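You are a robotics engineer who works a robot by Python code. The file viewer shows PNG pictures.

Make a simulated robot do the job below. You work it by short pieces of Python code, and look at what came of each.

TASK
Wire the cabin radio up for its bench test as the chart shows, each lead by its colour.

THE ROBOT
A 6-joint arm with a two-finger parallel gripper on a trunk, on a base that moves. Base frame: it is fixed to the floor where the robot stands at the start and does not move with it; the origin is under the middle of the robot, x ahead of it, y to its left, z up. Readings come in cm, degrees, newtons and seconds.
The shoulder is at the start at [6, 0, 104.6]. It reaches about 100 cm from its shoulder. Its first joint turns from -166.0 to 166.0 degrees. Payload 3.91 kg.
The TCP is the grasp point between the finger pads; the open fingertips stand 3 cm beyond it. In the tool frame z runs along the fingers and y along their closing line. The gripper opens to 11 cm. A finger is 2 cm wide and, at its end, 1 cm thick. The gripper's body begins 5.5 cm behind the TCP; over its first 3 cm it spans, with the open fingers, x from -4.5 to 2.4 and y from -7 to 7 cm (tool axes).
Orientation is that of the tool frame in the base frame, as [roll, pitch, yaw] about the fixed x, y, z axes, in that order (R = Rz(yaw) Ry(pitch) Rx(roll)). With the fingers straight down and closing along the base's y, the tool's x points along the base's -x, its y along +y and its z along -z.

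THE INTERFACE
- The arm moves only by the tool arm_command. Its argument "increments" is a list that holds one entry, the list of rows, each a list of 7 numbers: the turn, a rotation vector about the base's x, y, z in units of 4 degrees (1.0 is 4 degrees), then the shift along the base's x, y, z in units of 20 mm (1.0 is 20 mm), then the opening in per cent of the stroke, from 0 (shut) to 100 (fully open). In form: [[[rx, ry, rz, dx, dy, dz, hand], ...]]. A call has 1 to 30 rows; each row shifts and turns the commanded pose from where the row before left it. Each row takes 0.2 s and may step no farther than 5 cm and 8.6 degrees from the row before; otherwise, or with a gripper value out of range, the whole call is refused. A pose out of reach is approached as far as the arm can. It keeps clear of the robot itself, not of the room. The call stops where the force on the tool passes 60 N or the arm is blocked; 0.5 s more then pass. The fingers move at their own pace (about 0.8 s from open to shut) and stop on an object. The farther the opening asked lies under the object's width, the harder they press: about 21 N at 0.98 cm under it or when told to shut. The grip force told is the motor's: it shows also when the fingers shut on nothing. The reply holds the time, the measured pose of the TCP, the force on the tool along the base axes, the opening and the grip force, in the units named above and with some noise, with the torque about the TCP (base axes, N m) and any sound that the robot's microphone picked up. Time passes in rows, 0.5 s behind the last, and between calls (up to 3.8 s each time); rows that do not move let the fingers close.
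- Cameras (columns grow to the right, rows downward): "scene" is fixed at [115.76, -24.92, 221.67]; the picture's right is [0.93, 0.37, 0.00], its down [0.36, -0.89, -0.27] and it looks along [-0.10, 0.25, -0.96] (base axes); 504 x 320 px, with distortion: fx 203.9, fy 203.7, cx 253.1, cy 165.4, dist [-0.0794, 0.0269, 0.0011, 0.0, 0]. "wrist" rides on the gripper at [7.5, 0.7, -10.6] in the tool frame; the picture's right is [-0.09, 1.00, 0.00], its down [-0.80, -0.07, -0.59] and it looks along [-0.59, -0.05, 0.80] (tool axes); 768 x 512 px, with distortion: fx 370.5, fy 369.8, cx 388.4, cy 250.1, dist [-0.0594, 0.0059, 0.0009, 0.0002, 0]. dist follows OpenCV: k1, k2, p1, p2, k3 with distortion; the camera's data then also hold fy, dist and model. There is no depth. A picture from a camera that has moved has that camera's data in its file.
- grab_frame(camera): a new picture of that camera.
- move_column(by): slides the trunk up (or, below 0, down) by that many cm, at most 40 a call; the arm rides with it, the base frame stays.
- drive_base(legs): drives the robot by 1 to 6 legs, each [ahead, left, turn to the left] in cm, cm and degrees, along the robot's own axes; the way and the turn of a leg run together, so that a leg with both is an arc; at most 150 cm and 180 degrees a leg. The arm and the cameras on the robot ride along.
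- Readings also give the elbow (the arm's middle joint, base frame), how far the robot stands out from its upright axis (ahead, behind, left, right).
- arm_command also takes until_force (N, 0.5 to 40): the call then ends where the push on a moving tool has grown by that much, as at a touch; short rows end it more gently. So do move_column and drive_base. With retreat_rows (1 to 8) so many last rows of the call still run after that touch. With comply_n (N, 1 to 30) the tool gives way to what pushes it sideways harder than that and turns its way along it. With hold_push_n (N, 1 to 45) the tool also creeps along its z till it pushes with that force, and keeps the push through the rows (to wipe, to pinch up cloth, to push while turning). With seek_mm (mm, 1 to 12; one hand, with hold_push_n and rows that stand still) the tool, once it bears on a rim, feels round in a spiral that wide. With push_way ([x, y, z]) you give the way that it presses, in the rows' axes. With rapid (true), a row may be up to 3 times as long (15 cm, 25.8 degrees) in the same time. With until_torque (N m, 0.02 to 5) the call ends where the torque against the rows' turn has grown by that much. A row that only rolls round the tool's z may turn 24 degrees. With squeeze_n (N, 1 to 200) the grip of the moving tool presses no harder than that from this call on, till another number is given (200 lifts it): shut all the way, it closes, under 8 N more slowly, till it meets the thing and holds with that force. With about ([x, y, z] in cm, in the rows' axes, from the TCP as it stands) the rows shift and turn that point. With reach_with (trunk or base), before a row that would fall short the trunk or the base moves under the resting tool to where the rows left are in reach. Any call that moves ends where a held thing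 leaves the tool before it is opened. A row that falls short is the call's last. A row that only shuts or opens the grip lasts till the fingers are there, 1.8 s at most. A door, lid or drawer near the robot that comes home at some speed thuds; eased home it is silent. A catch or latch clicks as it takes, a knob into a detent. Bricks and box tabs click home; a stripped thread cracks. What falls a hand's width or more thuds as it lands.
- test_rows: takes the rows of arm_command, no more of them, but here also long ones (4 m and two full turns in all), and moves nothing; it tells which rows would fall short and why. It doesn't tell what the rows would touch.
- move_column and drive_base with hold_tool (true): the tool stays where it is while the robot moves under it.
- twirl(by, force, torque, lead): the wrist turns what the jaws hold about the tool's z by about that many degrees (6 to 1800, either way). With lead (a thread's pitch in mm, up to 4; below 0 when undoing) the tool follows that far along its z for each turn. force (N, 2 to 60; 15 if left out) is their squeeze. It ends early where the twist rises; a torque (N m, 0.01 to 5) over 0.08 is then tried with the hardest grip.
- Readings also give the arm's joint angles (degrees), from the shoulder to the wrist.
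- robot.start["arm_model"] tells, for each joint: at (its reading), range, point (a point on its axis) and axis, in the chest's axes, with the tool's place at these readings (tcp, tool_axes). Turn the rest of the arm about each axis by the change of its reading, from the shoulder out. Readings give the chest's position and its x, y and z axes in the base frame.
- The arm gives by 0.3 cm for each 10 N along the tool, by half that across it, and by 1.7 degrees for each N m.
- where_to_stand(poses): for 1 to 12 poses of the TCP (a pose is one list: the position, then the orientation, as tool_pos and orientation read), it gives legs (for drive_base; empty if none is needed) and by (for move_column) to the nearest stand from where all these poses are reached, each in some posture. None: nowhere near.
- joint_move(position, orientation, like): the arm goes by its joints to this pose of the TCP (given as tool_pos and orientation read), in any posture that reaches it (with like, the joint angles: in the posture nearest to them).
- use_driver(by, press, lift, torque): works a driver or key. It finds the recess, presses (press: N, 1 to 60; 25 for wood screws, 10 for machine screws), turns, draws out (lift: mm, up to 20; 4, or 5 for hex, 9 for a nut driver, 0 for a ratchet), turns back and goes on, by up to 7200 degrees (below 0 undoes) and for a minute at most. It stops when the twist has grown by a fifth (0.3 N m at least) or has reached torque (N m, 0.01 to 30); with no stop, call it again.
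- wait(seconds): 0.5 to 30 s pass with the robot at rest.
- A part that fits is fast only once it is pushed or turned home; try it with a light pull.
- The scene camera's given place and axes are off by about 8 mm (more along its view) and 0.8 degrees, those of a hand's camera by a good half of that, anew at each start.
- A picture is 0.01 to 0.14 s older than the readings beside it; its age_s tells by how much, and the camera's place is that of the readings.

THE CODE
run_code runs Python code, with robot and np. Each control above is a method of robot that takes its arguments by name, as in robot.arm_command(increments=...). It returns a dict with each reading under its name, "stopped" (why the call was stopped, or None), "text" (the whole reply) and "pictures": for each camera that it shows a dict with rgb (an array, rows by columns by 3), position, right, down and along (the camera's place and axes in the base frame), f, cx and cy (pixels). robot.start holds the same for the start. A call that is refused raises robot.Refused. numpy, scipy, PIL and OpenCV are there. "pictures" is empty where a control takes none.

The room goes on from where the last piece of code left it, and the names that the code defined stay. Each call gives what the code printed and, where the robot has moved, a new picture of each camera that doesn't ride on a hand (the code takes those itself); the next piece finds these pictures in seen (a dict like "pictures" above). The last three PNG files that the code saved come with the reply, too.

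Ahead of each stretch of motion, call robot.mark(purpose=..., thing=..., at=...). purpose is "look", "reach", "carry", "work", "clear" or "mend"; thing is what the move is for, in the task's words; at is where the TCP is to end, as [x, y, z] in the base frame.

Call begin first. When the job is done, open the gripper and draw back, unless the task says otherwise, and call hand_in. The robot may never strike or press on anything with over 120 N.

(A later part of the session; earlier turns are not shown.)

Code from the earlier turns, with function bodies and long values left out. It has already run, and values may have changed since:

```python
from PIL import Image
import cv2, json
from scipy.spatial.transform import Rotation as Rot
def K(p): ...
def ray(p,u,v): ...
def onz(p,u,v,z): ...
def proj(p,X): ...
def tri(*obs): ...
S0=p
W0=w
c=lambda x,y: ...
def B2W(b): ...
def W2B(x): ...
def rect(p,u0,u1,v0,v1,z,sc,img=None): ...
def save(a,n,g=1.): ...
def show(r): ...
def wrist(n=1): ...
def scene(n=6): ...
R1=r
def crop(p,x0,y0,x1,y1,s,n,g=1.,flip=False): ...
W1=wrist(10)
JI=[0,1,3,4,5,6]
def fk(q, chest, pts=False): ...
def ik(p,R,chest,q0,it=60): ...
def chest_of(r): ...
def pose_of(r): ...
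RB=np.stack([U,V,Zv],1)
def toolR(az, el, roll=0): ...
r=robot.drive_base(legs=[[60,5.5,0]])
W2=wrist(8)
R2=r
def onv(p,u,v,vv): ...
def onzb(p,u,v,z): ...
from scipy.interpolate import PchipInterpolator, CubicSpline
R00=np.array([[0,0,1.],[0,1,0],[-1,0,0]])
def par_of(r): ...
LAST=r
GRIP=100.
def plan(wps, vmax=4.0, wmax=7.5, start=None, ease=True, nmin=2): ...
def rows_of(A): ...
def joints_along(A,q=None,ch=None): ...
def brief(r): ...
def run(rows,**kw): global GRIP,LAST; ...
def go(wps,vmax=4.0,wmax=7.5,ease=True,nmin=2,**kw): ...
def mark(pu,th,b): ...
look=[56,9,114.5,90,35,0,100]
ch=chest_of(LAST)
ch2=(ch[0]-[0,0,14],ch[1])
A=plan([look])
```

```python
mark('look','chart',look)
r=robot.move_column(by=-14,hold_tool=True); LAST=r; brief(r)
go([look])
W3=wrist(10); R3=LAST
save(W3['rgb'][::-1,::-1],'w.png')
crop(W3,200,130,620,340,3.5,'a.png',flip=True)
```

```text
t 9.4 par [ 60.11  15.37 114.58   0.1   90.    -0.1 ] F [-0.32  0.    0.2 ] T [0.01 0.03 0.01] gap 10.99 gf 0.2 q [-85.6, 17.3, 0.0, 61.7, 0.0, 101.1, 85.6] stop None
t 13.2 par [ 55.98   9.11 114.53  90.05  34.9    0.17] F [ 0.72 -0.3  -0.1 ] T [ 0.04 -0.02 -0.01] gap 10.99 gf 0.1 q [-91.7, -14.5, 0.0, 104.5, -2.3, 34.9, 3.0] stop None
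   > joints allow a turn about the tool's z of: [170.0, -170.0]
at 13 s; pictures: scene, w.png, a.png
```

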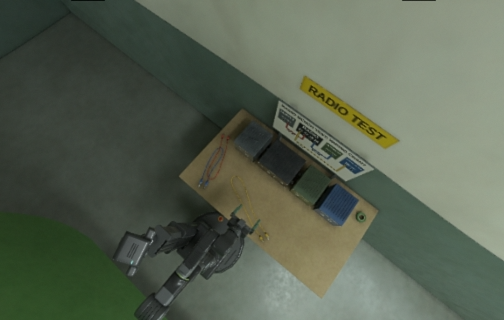

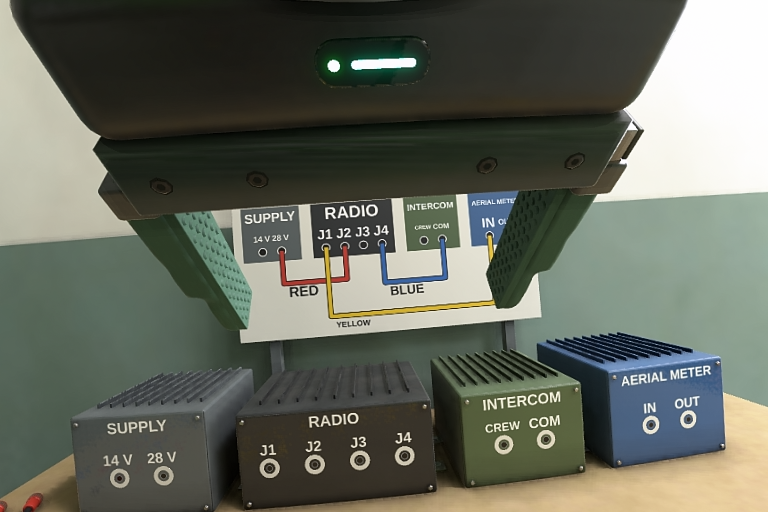

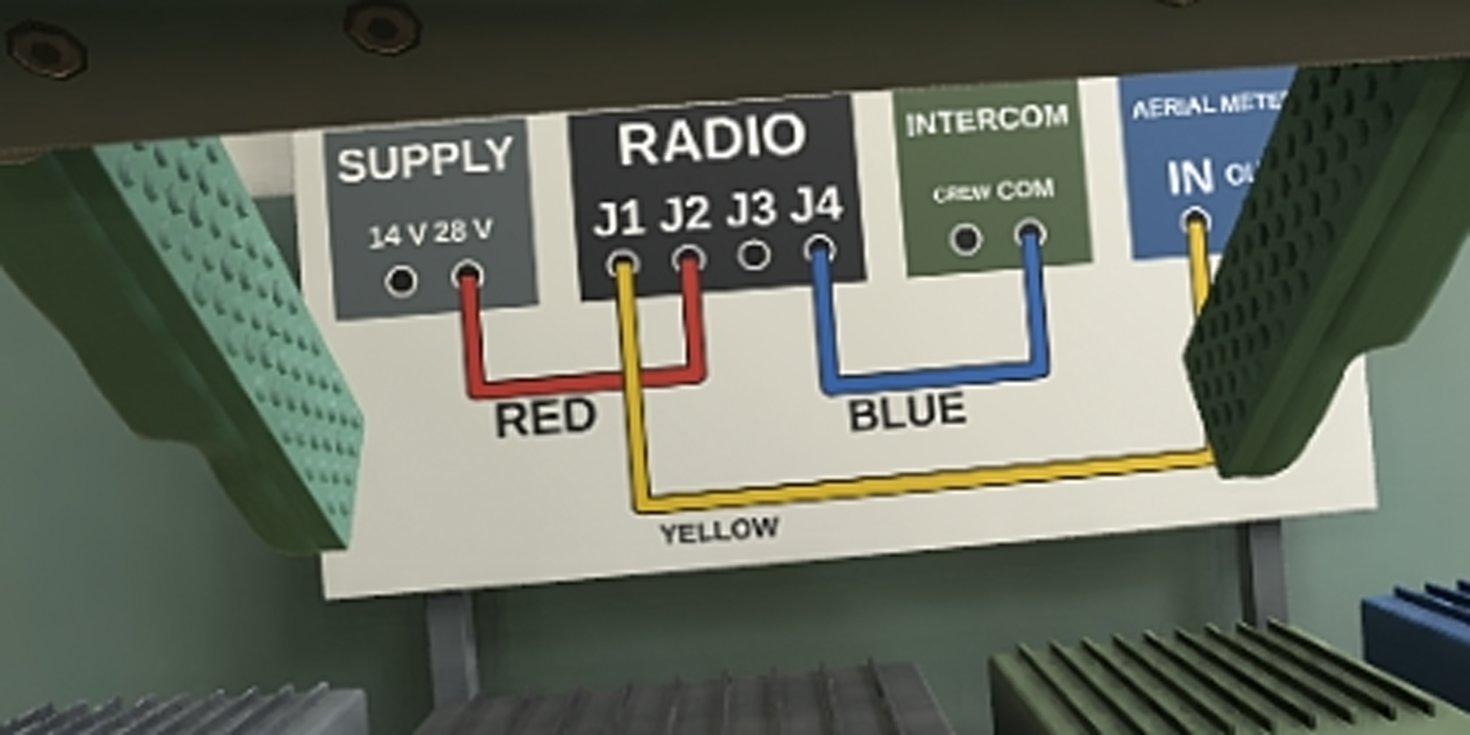

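```python
def ring(p,x,y,rad,dbg=False):
    # centre of the white ring round a socket: ellipse fit to its outer edge
    s=6;x0,y0=int(x-rad*1.7),int(y-rad*1.7);n=int(rad*3.4)+2
    g=p['rgb'].min(2).astype('float32')
    g=cv2.copyMakeBorder(g,100,100,100,100,cv2.BORDER_REPLICATE)[y0+100:y0+100+n,x0+100:x0+100+n]
    g=cv2.resize(g,None,fx=s,fy=s,interpolation=cv2.INTER_CUBIC)
    th=(np.percentile(g,93)+np.percentile(g,30))/2
    cs_,_=cv2.findContours((g>th).astype('uint8'),cv2.RETR_EXTERNAL,cv2.CHAIN_APPROX_NONE)
    cc=[k for k in cs_ if cv2.pointPolygonTest(k,(float((x-x0+.5)*s),float((y-y0+.5)*s)),False)>=0]
    (cx,cy),(a,b),an=cv2.fitEllipse(cc[0])
    return (cx+.5)/s-.5+x0,(cy+.5)/s-.5+y0,a/s,b/s
fl=lambda x,y:(767-x,511-y)
g3={'14V':(120,478),'28V':(164,476),'J1':(270,467),'J2':(315,464),'J3':(360,460),'J4':(405,455),'CREW':(504,444),'COM':(546,439),'IN':(651,425),'OUT':(688,419)}
o3={k:ring(W3,*fl(*v),11) for k,v in g3.items()}
o2={k:ring(W2,*v,rr) for k,v,rr in [('J4',(661,68),14),('CREW',(624,192),11),('COM',(611,234),10)]}
o1={'14V':(639,281)}
for k in o3: print(k,np.array(o3[k]),onv(W3,*o3[k][:2],40.3))
for k in o2:
    X,e=tri((W3,*o3[k][:2]),(W2,*o2[k][:2]));print(k,W2B(X),e)
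X,e=tri((W3,*o3['14V'][:2]),(W1,639,281));print(W2B(X),e)
crop(W3,340,0,700,130,4,'a.png',1.3,flip=True)
crop(W3,30,20,340,160,4.5,'b.png',1.3,flip=True)
def rectw(p,u0,u1,v0,v1,z,sc,n,g=1.,step=5):
    a=np.clip(rect(p,u0,u1,v0,v1,z,sc)*g,0,255).astype('uint8').copy()
    for u in np.arange(np.ceil(u0/step)*step,u1,step):
        x=int((u-u0)*sc);cv2.line(a,(x,0),(x,12),(255,255,255),1);cv2.putText(a,'%g'%u,(x+2,24),0,.45,(255,255,255),1)
    for v in np.arange(np.ceil(v0/step)*step,v1,step):
        y=int((v1-v)*sc);cv2.line(a,(0,y),(12,y),(255,255,255),1);cv2.putText(a,'%g'%v,(14,y+4),0,.45,(255,255,255),1)
    Image.fromarray(a).save(n)
rectw(W1,0,35,0,50,85.4,24,'r.png',1.2)
```

```text
14V [647.75  33.21  18.67  19.54] [24.94 40.3  91.92]
28V [603.77  35.76  19.02  19.65] [30.28 40.3  91.92]
J1 [497.77  43.19  19.36  19.85] [42.93 40.3  91.92]
J2 [452.61  47.04  19.33  19.8 ] [48.29 40.3  91.92]
J3 [407.45  51.14  19.19  19.79] [53.67 40.3  91.92]
J4 [362.74  55.67  18.94  19.59] [59.05 40.3  91.93]
CREW [263.6   66.81  18.16  19.18] [71.3  40.3  91.93]
COM [221.49  72.06  17.74  18.99] [76.71 40.3  91.93]
IN [116.49  86.58  16.37  18.64] [90.99 40.3  91.93]
OUT [79.2  92.19 15.81 18.26] [96.41 40.3  91.93]
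J4 [59.16 37.26 93.58] [0.3722063577818763, 0.37220635778186]
CREW [70.42 37.22 93.6 ] [0.2505602265262137, 0.2505602265262197]
COM [75.41 37.23 93.58] [0.19695466682817575, 0.19695466682817278]
[24.69 39.88 91.31] [0.7774669294850067, 0.7774669294850072]
at 13 s; pictures: a.png, b.png, r.png
```

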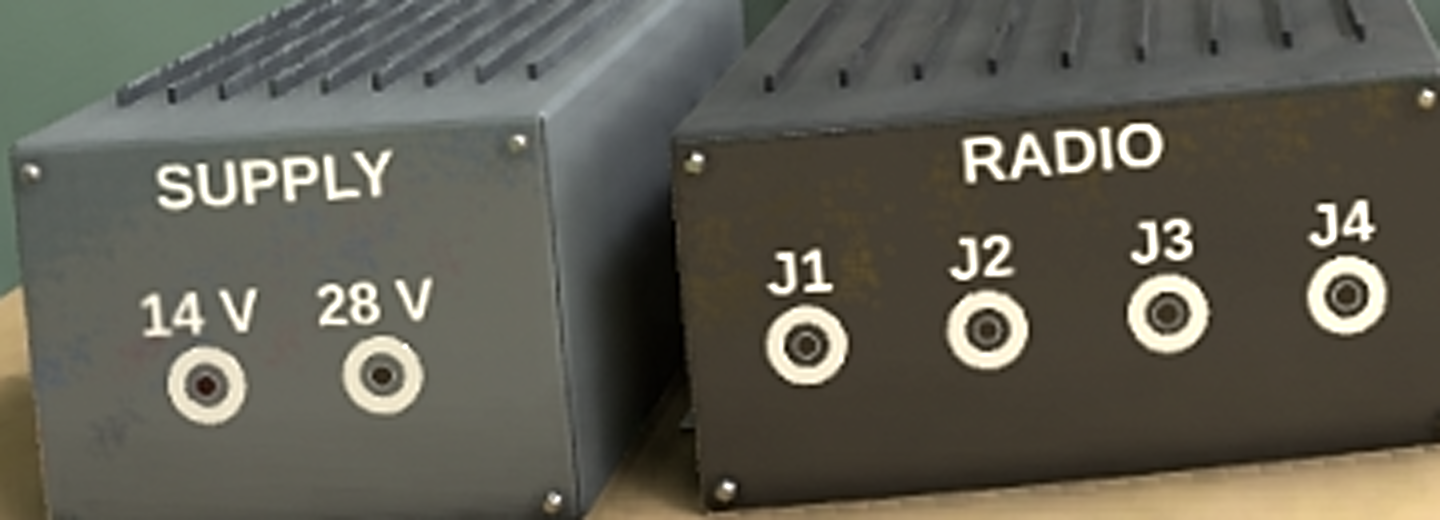

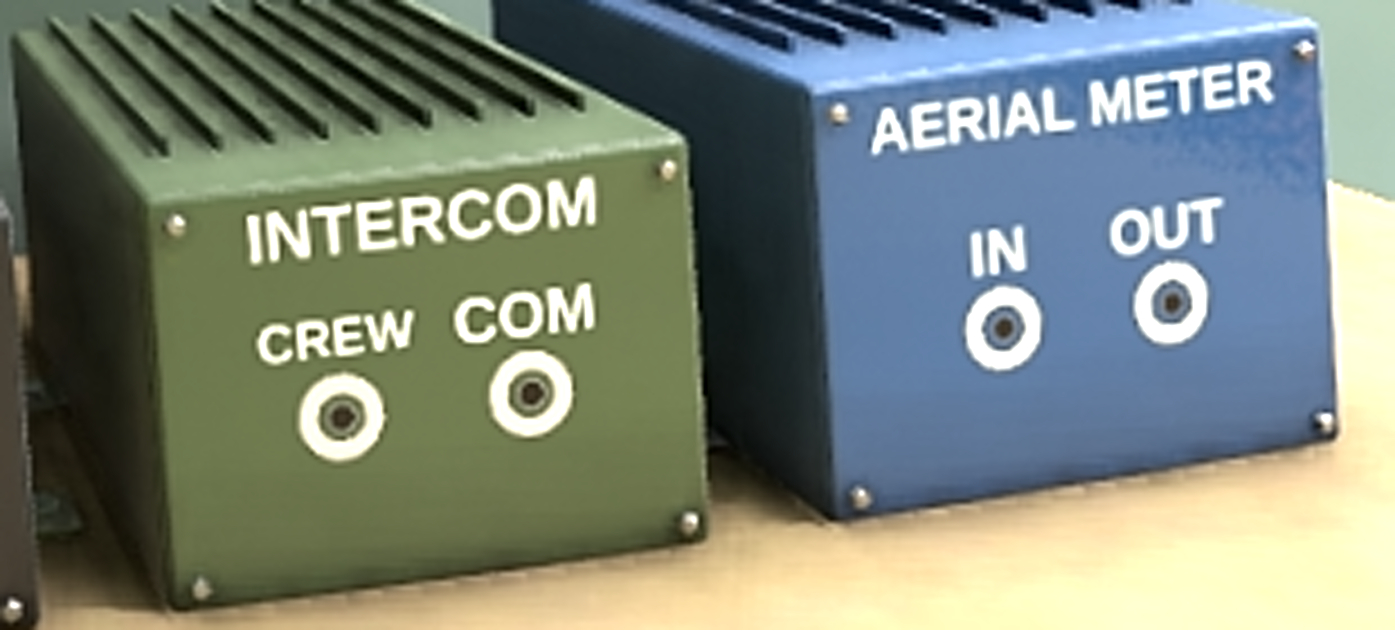

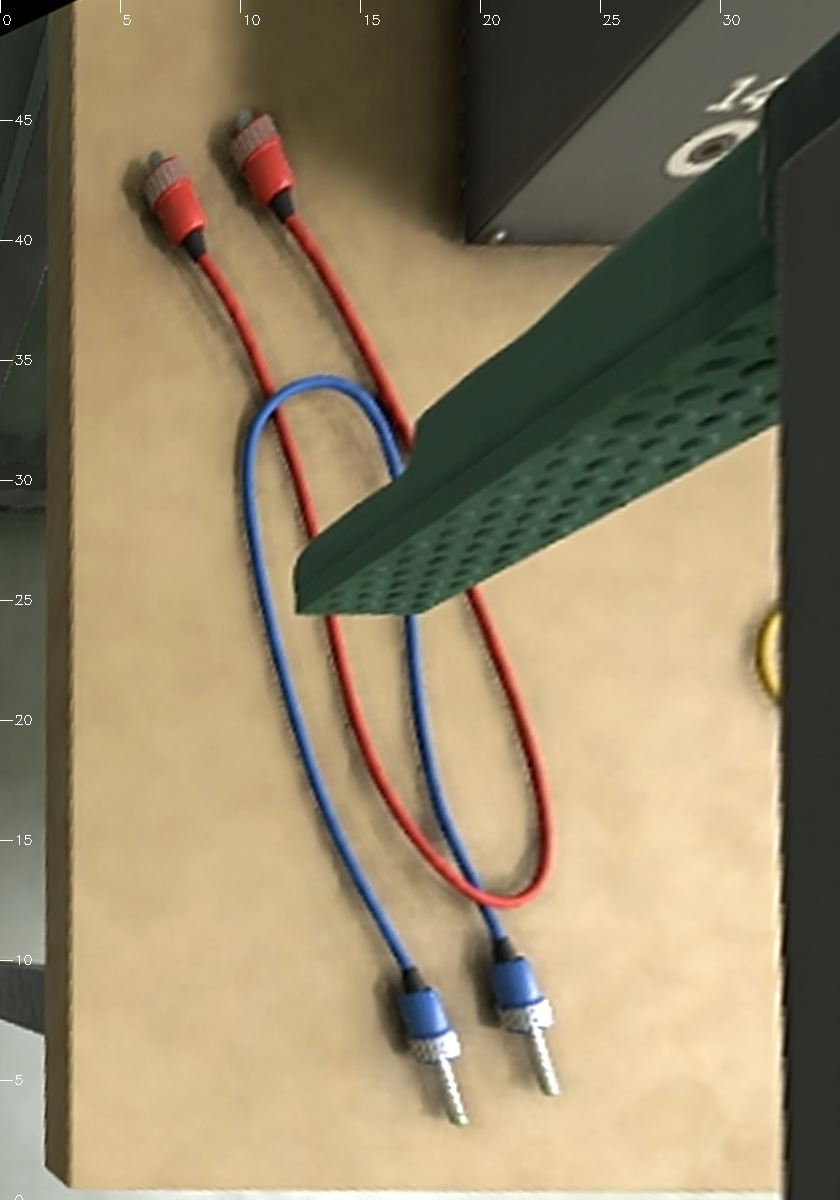

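```python
def toolpts(r,P):
    p,R=pose_of(r); return np.array(P,float)@R.T+p
for r_,W in ((R2,W2),(R3,W3)):
    p_,R_=pose_of(r_); print(R_.T@(W['position']-p_),R_.T@W['right'],R_.T@W['down'],R_.T@W['along'])
print(proj(W2,toolpts(R2,[[1,-5.5,3],[-1,-5.5,3],[1,5.5,3],[-1,5.5,3],[0,0,0],[0,0,2]])))
def tiles(items,n,half=20,s=8,cols=4,g=1.2):
    T=[]
    for p,x,y in items:
        a=cv2.copyMakeBorder(p['rgb'].astype('float32'),half+5,half+5,half+5,half+5,cv2.BORDER_CONSTANT)
        a=cv2.getRectSubPix(a,(2*half+1,2*half+1),(x+half+5,y+half+5))
        a=np.clip(cv2.resize(a,None,fx=s,fy=s,interpolation=cv2.INTER_CUBIC)*g,0,255).astype('uint8').copy()
        m=a.shape[0]//2
        for d in range(-half//5*5,half+1,5):
            cv2.circle(a,(m+d*s,m),1,(255,0,255),-1);cv2.circle(a,(m,m+d*s),1,(255,0,255),-1)
        cv2.putText(a,'%.1f,%.1f'%(x,y),(3,14),0,.5,(0,255,255),1);T.append(a)
    while len(T)%cols:T.append(np.zeros_like(T[0]))
    Image.fromarray(np.vstack([np.hstack(T[i:i+cols]) for i in range(0,len(T),cols)])).save(n)
tiles([(W2,272,204),(W2,282,236),(W2,521,183),(W2,517,216),(W0,93.3,366.3),(W1,304,120),(W1,634,232),(W1,686,293),(W2,627.5,90),(W2,692,121),(W2,614,140),(W2,669.5,180)],'a.png')
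tiles([(W3,*fl(76,424)),(W3,*fl(423,406)),(W3,*fl(432,488)),(W3,*fl(466,401)),(W3,*fl(472,482)),(W1,639,281),(W3,*fl(437,491)),(W2,624,94)],'b.png')
```

```text
[  7.54   0.57 -10.45] [-0.09  1.   -0.  ] [-0.8  -0.07 -0.6 ] [-0.59 -0.05  0.8 ]
[  7.55   0.61 -10.53] [-0.09  1.    0.  ] [-0.8  -0.07 -0.59] [-0.59 -0.05  0.8 ]
[[254.69 192.89]
 [268.15 233.22]
 [527.78 170.81]
 [521.78 214.19]
 [391.25 245.75]
 [390.93 215.89]]
at 13 s; pictures: a.png, b.png
```

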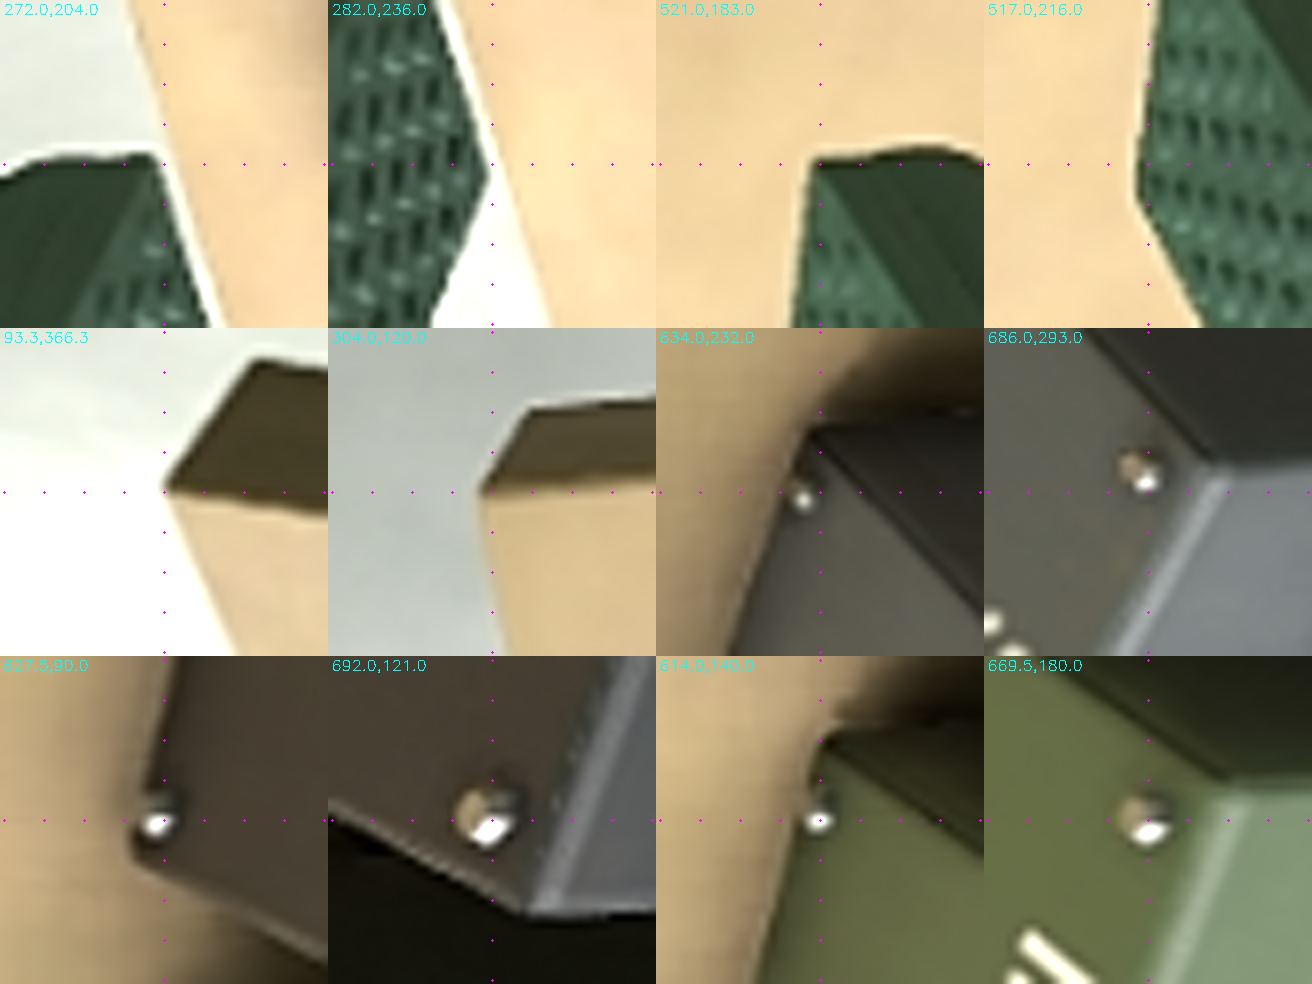

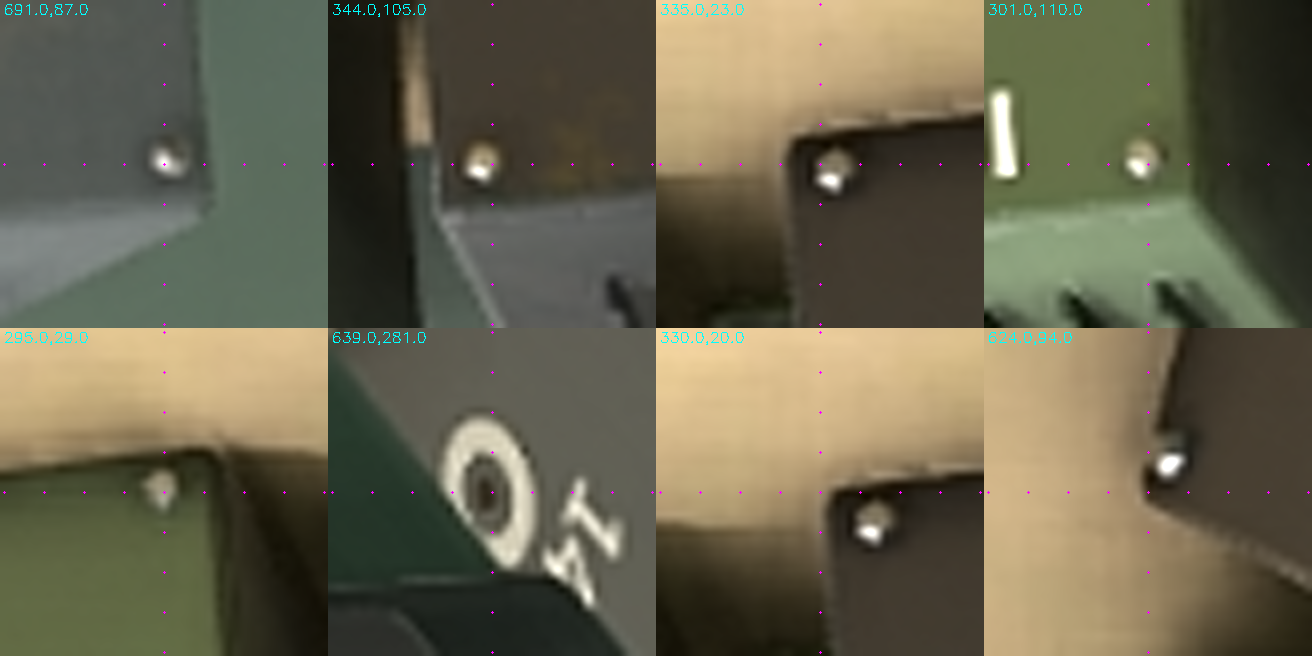

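```python
from scipy.optimize import least_squares
def corr(p,d):
    q=dict(p);C=np.stack([p['right'],p['down'],p['along']],1)
    u_,_,v_=np.linalg.svd(C);C=u_@v_
    q['position']=p['position']+C@d[:3];C2=C@Rot.from_rotvec(np.radians(d[3:6])).as_matrix()
    q['right'],q['down'],q['along']=C2.T;return q
PIC={'W0':W0,'W1':W1,'W2':W2,'W3':W3}
OBS=[('W0','tc',93.2,365.8),('W1','tc',302.4,120),('W0','tcb',105,349.6),('W1','tcb',308.6,109.6),
('W1','s_tl',685.3,289.8),('W3','s_tl',691.7,86.2),('W1','14V',638.5,281),
('W2','r_tr',691.8,120.4),('W3','r_tr',342.9,104.7),('W2','r_br',627,89.3),('W3','r_br',336.9,23.8),
('W2','i_tl',669.3,179.8),('W3','i_tl',300.4,109.2),('W2','i_bl',614,139),('W3','i_bl',294.8,28.5)]
OBS+=[('W3',k,*v[:2]) for k,v in o3.items()]+[('W2',k,*v[:2]) for k,v in o2.items()]
SOCK=list(g3)
def BA(OBS,verbose=True,sp=0.04,sr=0.05):
    names=sorted({o[1] for o in OBS if sum(1 for x in OBS if x[1]==o[1])>1 or o[1] in SOCK});pics=sorted({o[0] for o in OBS})
    ob=[o for o in OBS if o[1] in names]
    X0=[]
    for n in names:
        oo=[(PIC[o[0]],o[2],o[3]) for o in ob if o[1]==n]
        X0.append(W2B(tri(*oo)[0]) if len(oo)>1 else onv(*oo[0],39))
    x0=np.r_[np.zeros(6),39,0,92,np.zeros(6*len(pics)),np.ravel(X0)]
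    def res(x,det=False):
        d=x[:6];vp,sl,zs=x[6:9];dp=x[9:9+6*len(pics)].reshape(-1,6);X=x[9+6*len(pics):].reshape(-1,3)
        out=[];D=[]
        for i,k in enumerate(pics):
            oo=[o for o in ob if o[0]==k]
            e=proj(corr(PIC[k],d+dp[i]),B2W(X[[names.index(o[1]) for o in oo]]))-np.array([o[2:4] for o in oo])
            out.append(e.ravel()/0.4);D+=[(k,o[1],ee) for o,ee in zip(oo,e)]
        out+=[d[:3]/[.4,.4,.8],d[3:]/.4,(dp[:,:3]/sp).ravel(),(dp[:,3:]/sr).ravel(),[sl/0.02]]
        for n in SOCK:
            P=X[names.index(n)];out.append([(P[1]-vp-sl*(P[0]-60))/.02,(P[2]-zs)/.02])
        return D if det else np.concatenate(out)
    s=least_squares(res,x0);x=s.x
    sd=np.sqrt(np.diag(np.linalg.inv(s.jac.T@s.jac)))
    X=dict(zip(names,x[9+6*len(pics):].reshape(-1,3)))
    if verbose:
        print('cost',s.cost,'d',x[:6],'sd',sd[:6],'panel',x[6],np.degrees(x[7]),x[8],sd[6:9])
        print({k:v for k,v in X.items()})
        print([(a,b,e) for a,b,e in res(x,True) if np.abs(e).max()>.6])
    return x[:6],X
DC,PTS=BA(OBS)
print(proj(corr(W2,DC),toolpts(R2,[[1,-5.5,3],[-1,-5.5,3],[1,5.5,3],[-1,5.5,3]])))
```

```text
cost 2.938305772285564 d [-0.23 -0.28 -1.57  0.08  0.01  0.15] sd [0.2  0.34 0.21 0.2  0.16 0.11] panel 39.756890749275584 -0.29631649531168575 90.97211420812839 [0.2  0.   0.36]
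{'14V': array([24.13, 39.94, 90.97]), '28V': array([29.64, 39.91, 90.97]), 'COM': array([77.22, 39.67, 90.97]), 'CREW': array([71.7 , 39.7 , 90.97]), 'IN': array([91.76, 39.59, 90.97]), 'J1': array([42.66, 39.85, 90.97]), 'J2': array([48.16, 39.82, 90.97]), 'J3': array([53.68, 39.79, 90.97]), 'J4': array([59.18, 39.76, 90.97]), 'OUT': array([97.27, 39.56, 90.97]), 'i_bl': array([67.44, 39.75, 86.55]), 'i_tl': array([67.39, 39.61, 96.89]), 'r_br': array([62.11, 39.78, 86.57]), 'r_tr': array([62.09, 39.72, 96.85]), 's_tl': array([19.32, 39.88, 97.88]), 'tc': array([ 1.81,  0.26, 85.72]), 'tcb': array([ 1.76,  0.28, 81.95])}
[]
[[272.06 205.22]
 [283.36 241.29]
 [519.38 185.05]
 [514.53 223.6 ]]
at 13 s; pictures: none, as the robot has not moved
```

```python
FING=[((1,-1),270.8,203),((-1,-1),281.7,237.5),((1,1),520,182.5),((-1,1),515.6,220.5)]
CAM0=dict(W2)
_p,_R=np.zeros(3),np.eye(3)
# nominal camera in the tool frame, averaged
def cam_in_tool(W,r):
    p_,R_=pose_of(r); return R_.T@(W['position']-p_),R_.T@np.stack([W['right'],W['down'],W['along']],1)
cc=[cam_in_tool(W,r_) for W,r_ in ((W0,robot.start),(W1,R1),(W2,R2),(W3,R3))]
for a,b in cc: print(a, np.round(b,4).ravel())
print(robot.grab_frame(camera='wrist')['taken'], robot.grab_frame(camera='wrist')['text'])
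for i in range(3):
    q=robot.grab_frame(camera='wrist')['pictures']['wrist'];print(np.round(q['position'],3).tolist(),q['along'].tolist())
ZT=85.75
C1=corr(W1,DC);C2=corr(W2,DC);C3=corr(W3,DC)
rectw(C2,66,80,0,12,ZT+1.0,70,'a.png',1.0,1)
rectw(C1,2,16,36,48,ZT+1.0,70,'b.png',1.3,1)
rectw(C1,12,26,1,14,ZT+1.0,70,'r.png',1.1,1)
```

```text
[  7.44   0.71 -10.65] [-0.09 -0.8  -0.59  1.   -0.07 -0.05 -0.   -0.59  0.8 ]
[  7.51   0.74 -10.53] [-0.09 -0.8  -0.59  1.   -0.07 -0.05  0.   -0.6   0.8 ]
[  7.54   0.57 -10.45] [-0.09 -0.8  -0.59  1.   -0.07 -0.05 -0.   -0.6   0.8 ]
[  7.55   0.61 -10.53] [-0.09 -0.8  -0.59  1.   -0.07 -0.05  0.   -0.59  0.8 ]
 taken
[108.63, -35.82, 114.37] [0.3523, 0.9356, 0.0256]
[108.63, -35.82, 114.37] [0.3523, 0.9356, 0.0256]
[108.63, -35.82, 114.37] [0.3523, 0.9356, 0.0256]
at 13 s; pictures: a.png, b.png, r.png
```

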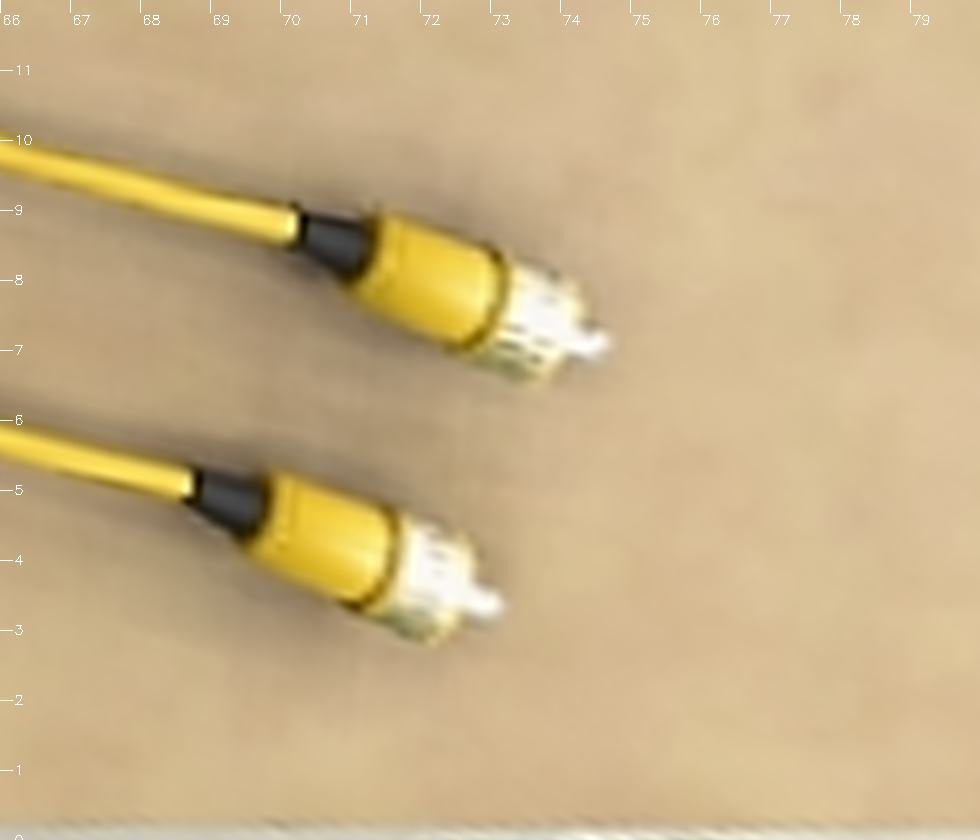

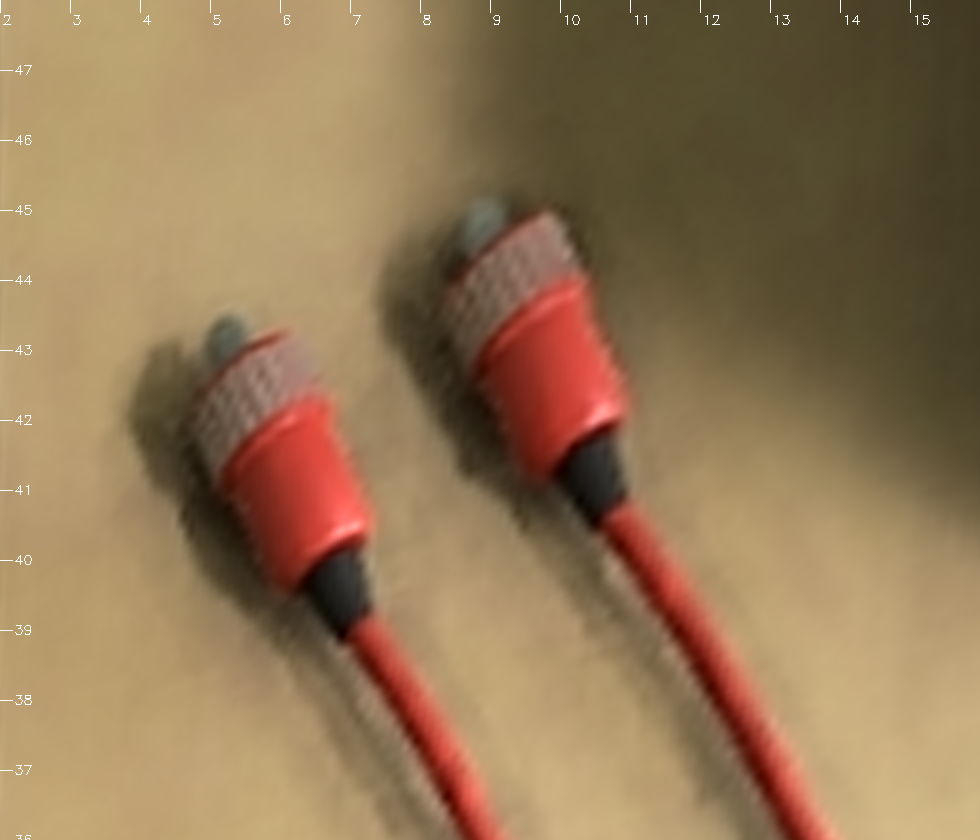

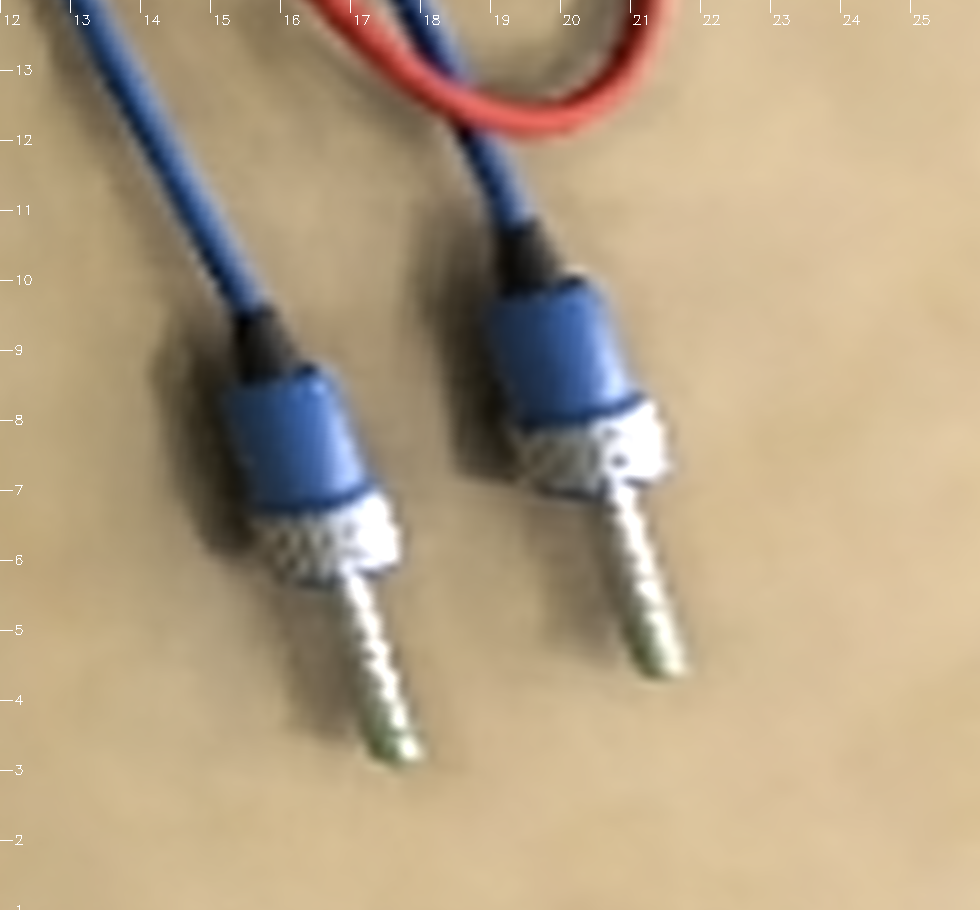

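```python
EL=70;ZG=2.64
def zb(az,el,roll=0): return RB.T@toolR(az,el,roll)[:,2]
def tcp_for(G,az,el=EL,zg=ZG): return np.array(G,float)-zg*zb(az,el)
def wp(G,az,grip,el=EL,roll=0): return [*tcp_for(G,az,el),az,el,roll,grip]
OPEN=25.
pre=wp([71.9,8.13,ZT+.75+5],-20,OPEN)
A=plan([[66,9,104,25,62,0,50],pre]);J=joints_along(A);print(len(A));print(J[::2])
mark('reach','yellow lead, first plug',wp([71.9,8.13,ZT+.75],-20,OPEN))
run(rows_of(A))
W4=wrist(8);R4=LAST;save(W4['rgb'][::-1,::-1],'w.png')
```

```text
19
[[-91.91 -14.26 104.52  -2.59  34.74   3.38   0.  ]
 [-93.26 -12.89 105.2  -12.87  37.67  16.79   0.  ]
 [-93.91  -9.43 104.95 -23.43  44.84  34.43   0.  ]
 [-93.1   -5.15 103.73 -27.75  51.9   47.49   0.  ]
 [-91.26  -0.46 102.16 -28.83  57.7   58.67   0.  ]
 [-88.76   4.35 100.59 -28.29  62.    69.32   0.  ]
 [-85.93   9.12  99.21 -26.95  64.87  80.     0.  ]
 [-82.93  13.84  98.19 -24.98  66.34  90.76   0.  ]
 [-79.94  18.56  97.47 -22.82  66.6  101.79   0.  ]
 [-78.37  21.19  97.14 -21.69  66.38 108.03   0.01]]
t 18.4 par [ 71.23   8.32  93.89 -19.9   69.9   -0.28] F [-0.38  0.2  -0.5 ] T [-0.02 -0.01 -0.01] gap 2.78 gf 0.1 q [-78.1, 20.9, 0.0, 97.6, -21.8, 66.1, 107.7] stop None
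   > joints allow a turn about the tool's z of: [60.0, -280.0]
at 18 s; pictures: scene, w.png
```

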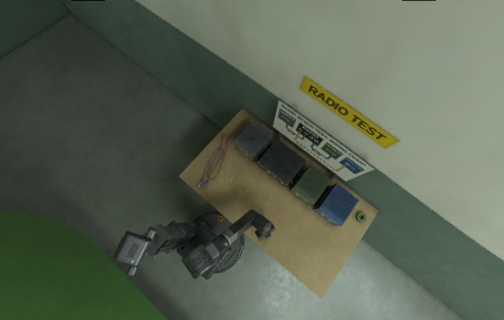

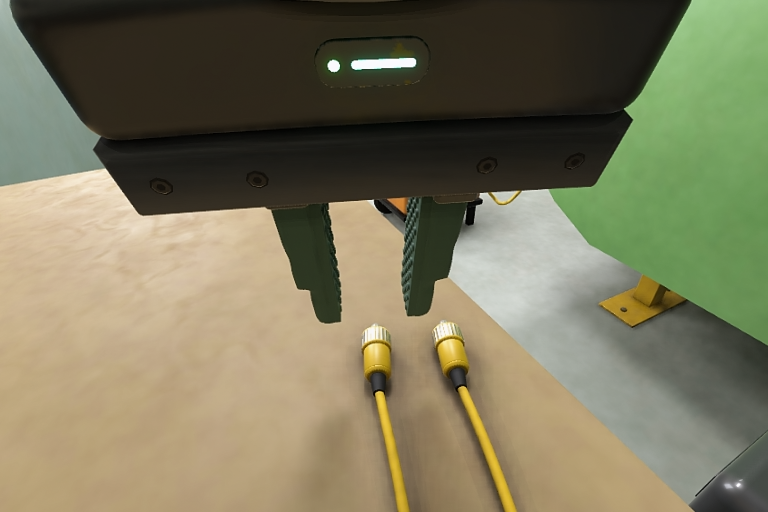

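```python
PIC['W4']=W4
def zoom(p,x0,y0,x1,y1,s,n=None,g=1.,polys=(),pts=(),step=10):
    a=np.clip(cv2.resize(p['rgb'][y0:y1,x0:x1].astype('float32'),None,fx=s,fy=s,interpolation=cv2.INTER_CUBIC)*g,0,255).astype('uint8').copy()
    T=lambda uv:np.round(((np.array(uv)-[x0,y0])+.5)*s-.5).astype('int32')
    for P in polys: cv2.polylines(a,[T(P)],False,(0,255,255),1,cv2.LINE_AA)
    for P in pts: cv2.drawMarker(a,tuple(int(k) for k in T(P)),(255,0,255),cv2.MARKER_CROSS,11,1)
    for x in range(-(-x0//step)*step,x1,step):
        X=int(T((x,y0))[0]);cv2.line(a,(X,0),(X,8),(255,255,255),1);cv2.putText(a,str(x),(X+2,18),0,.4,(255,255,255),1)
    for y in range(-(-y0//step)*step,y1,step):
        Y=int(T((x0,y))[1]);cv2.line(a,(0,Y),(8,Y),(255,255,255),1);cv2.putText(a,str(y),(10,Y+4),0,.4,(255,255,255),1)
    if n: Image.fromarray(a).save(n)
    return a
def axis_frame(az,pit=0):
    a,t=np.radians(az),np.radians(pit);f=np.array([np.cos(a)*np.cos(t),np.sin(a)*np.cos(t),np.sin(t)]);l=np.array([-np.sin(a),np.cos(a),0]);return f,l,np.cross(f,l)
def circ(F,az,pit,s,r,n=40):
    f,l,w=axis_frame(az,pit);t=np.linspace(0,2*np.pi,n)[:,None]
    return np.array(F)+s*f+r*(np.cos(t)*l+np.sin(t)*w)
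def plug_polys(p,F,az,pit,prof): return [proj(p,B2W(circ(F,az,pit,s,r))) for s,r in prof]
PROFY=[(1.2,.22),(0,.8),(-1.1,.8),(-1.1,.7),(-3.0,.7),(-3.0,.45),(-4.1,.27)]
C4=corr(W4,DC)
zoom(C4,290,100,450,225,8,'a.png',1.0,plug_polys(C4,[73.85,7.4,ZT+.75],-20,0,PROFY))
zoom(C4,290,100,450,225,8,'b.png',1.0)
print(proj(C4,toolpts(R4,[[.85,-1.39,3],[-.85,-1.39,3],[.85,1.39,3],[-.85,1.39,3]])))
```

```text
[[362.26 196.65]
 [367.03 228.81]
 [425.56 191.54]
 [426.71 224.25]]
at 18 s; pictures: a.png, b.png
```

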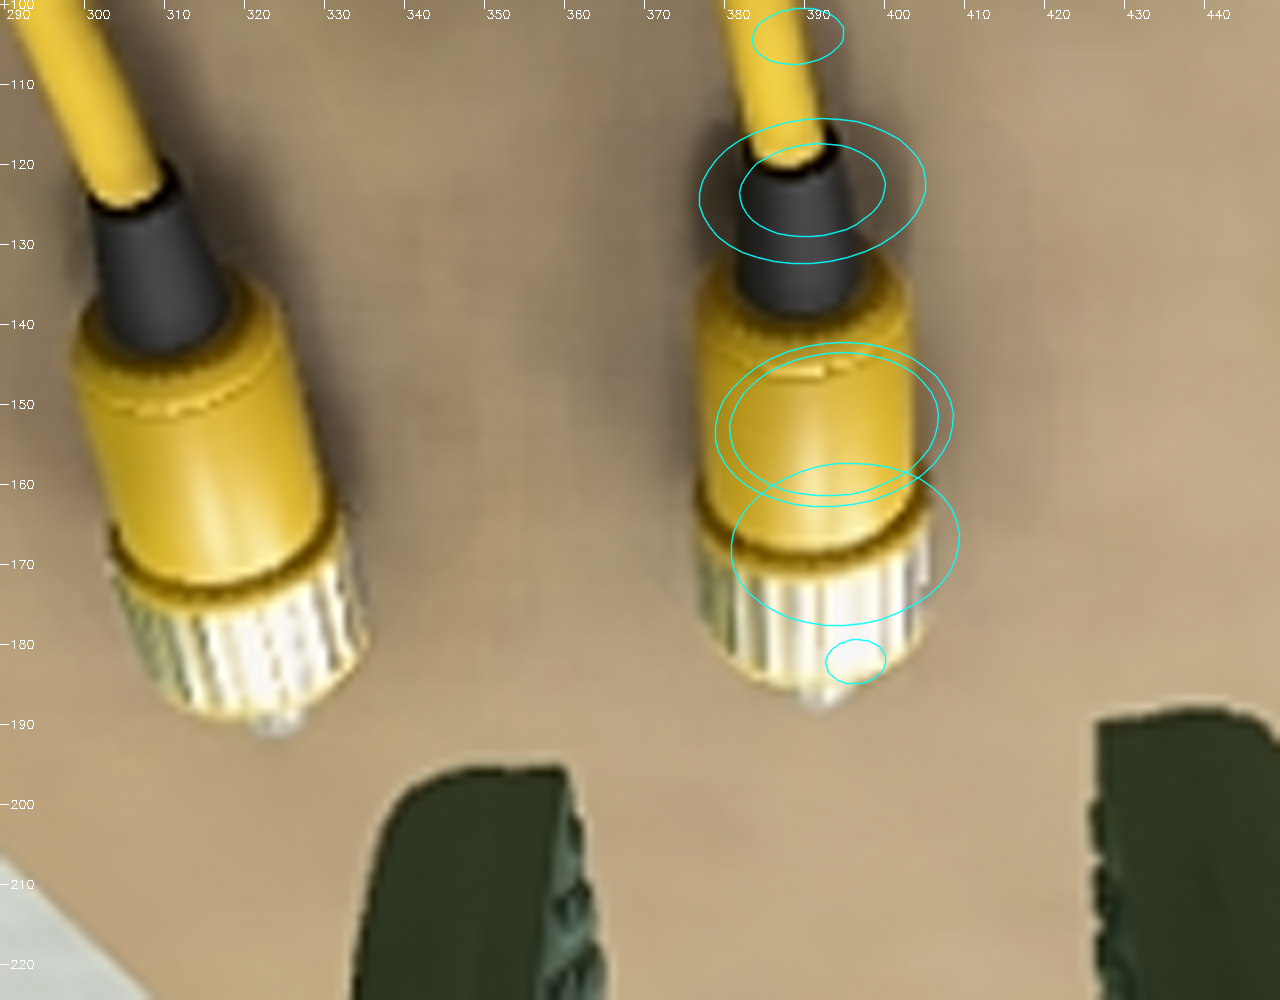

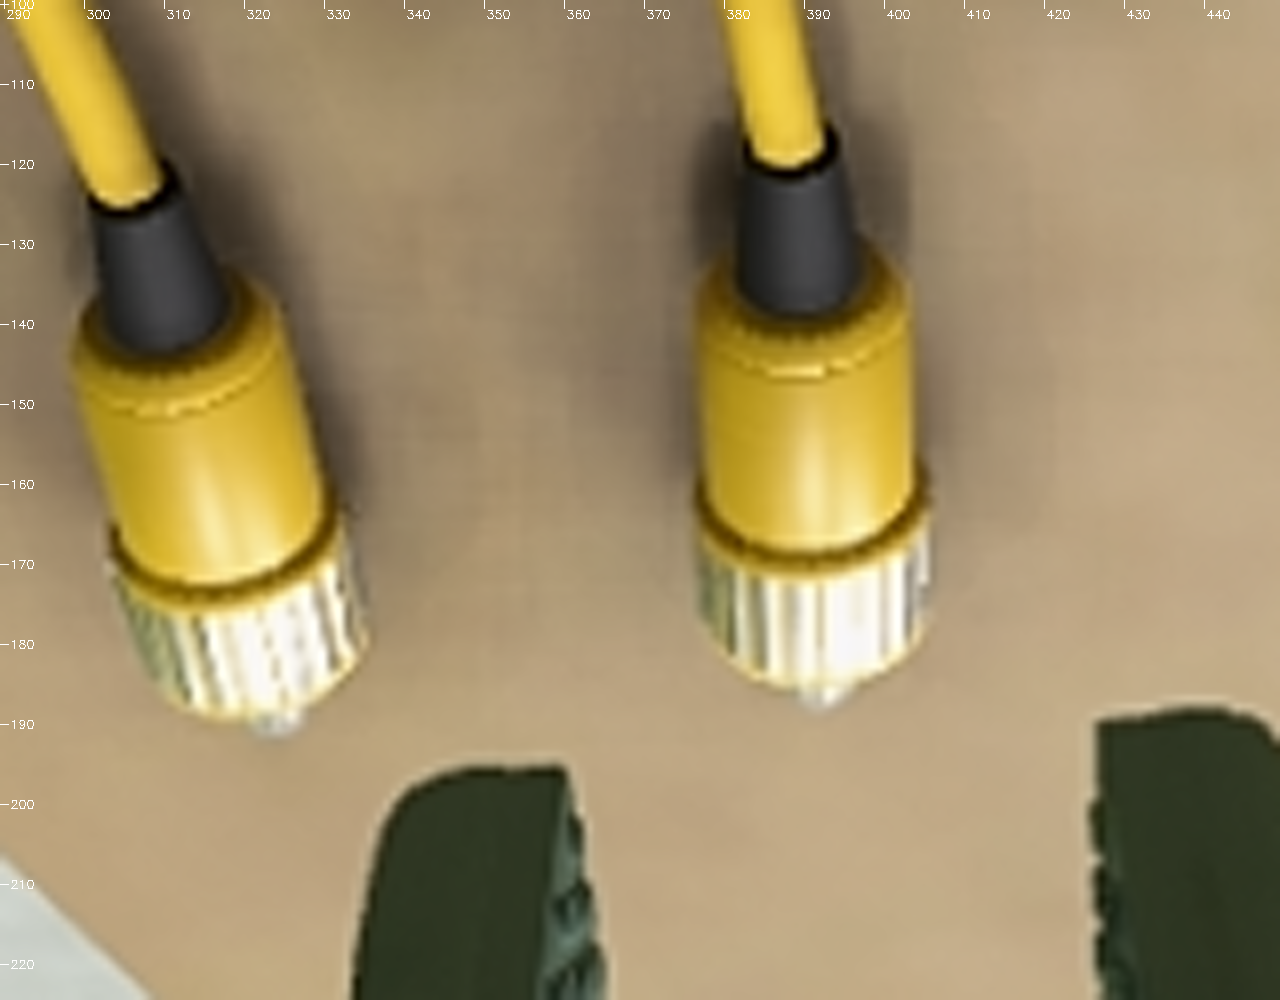

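```python
tiles([(W4,388.2,116.7),(W4,306,121.5),(W2,340.7,183.1),(W2,306.8,173.9),(W4,*fl(624,310)),(W2,76,229),(W0,18,331),(W4,*fl(599,304)),(W2,97,243),(W0,33,341),(W2,78,212),(W4,*fl(633,326))],'a.png',half=16,s=10,g=1.0)
```

```text
at 18 s; pictures: a.png
```

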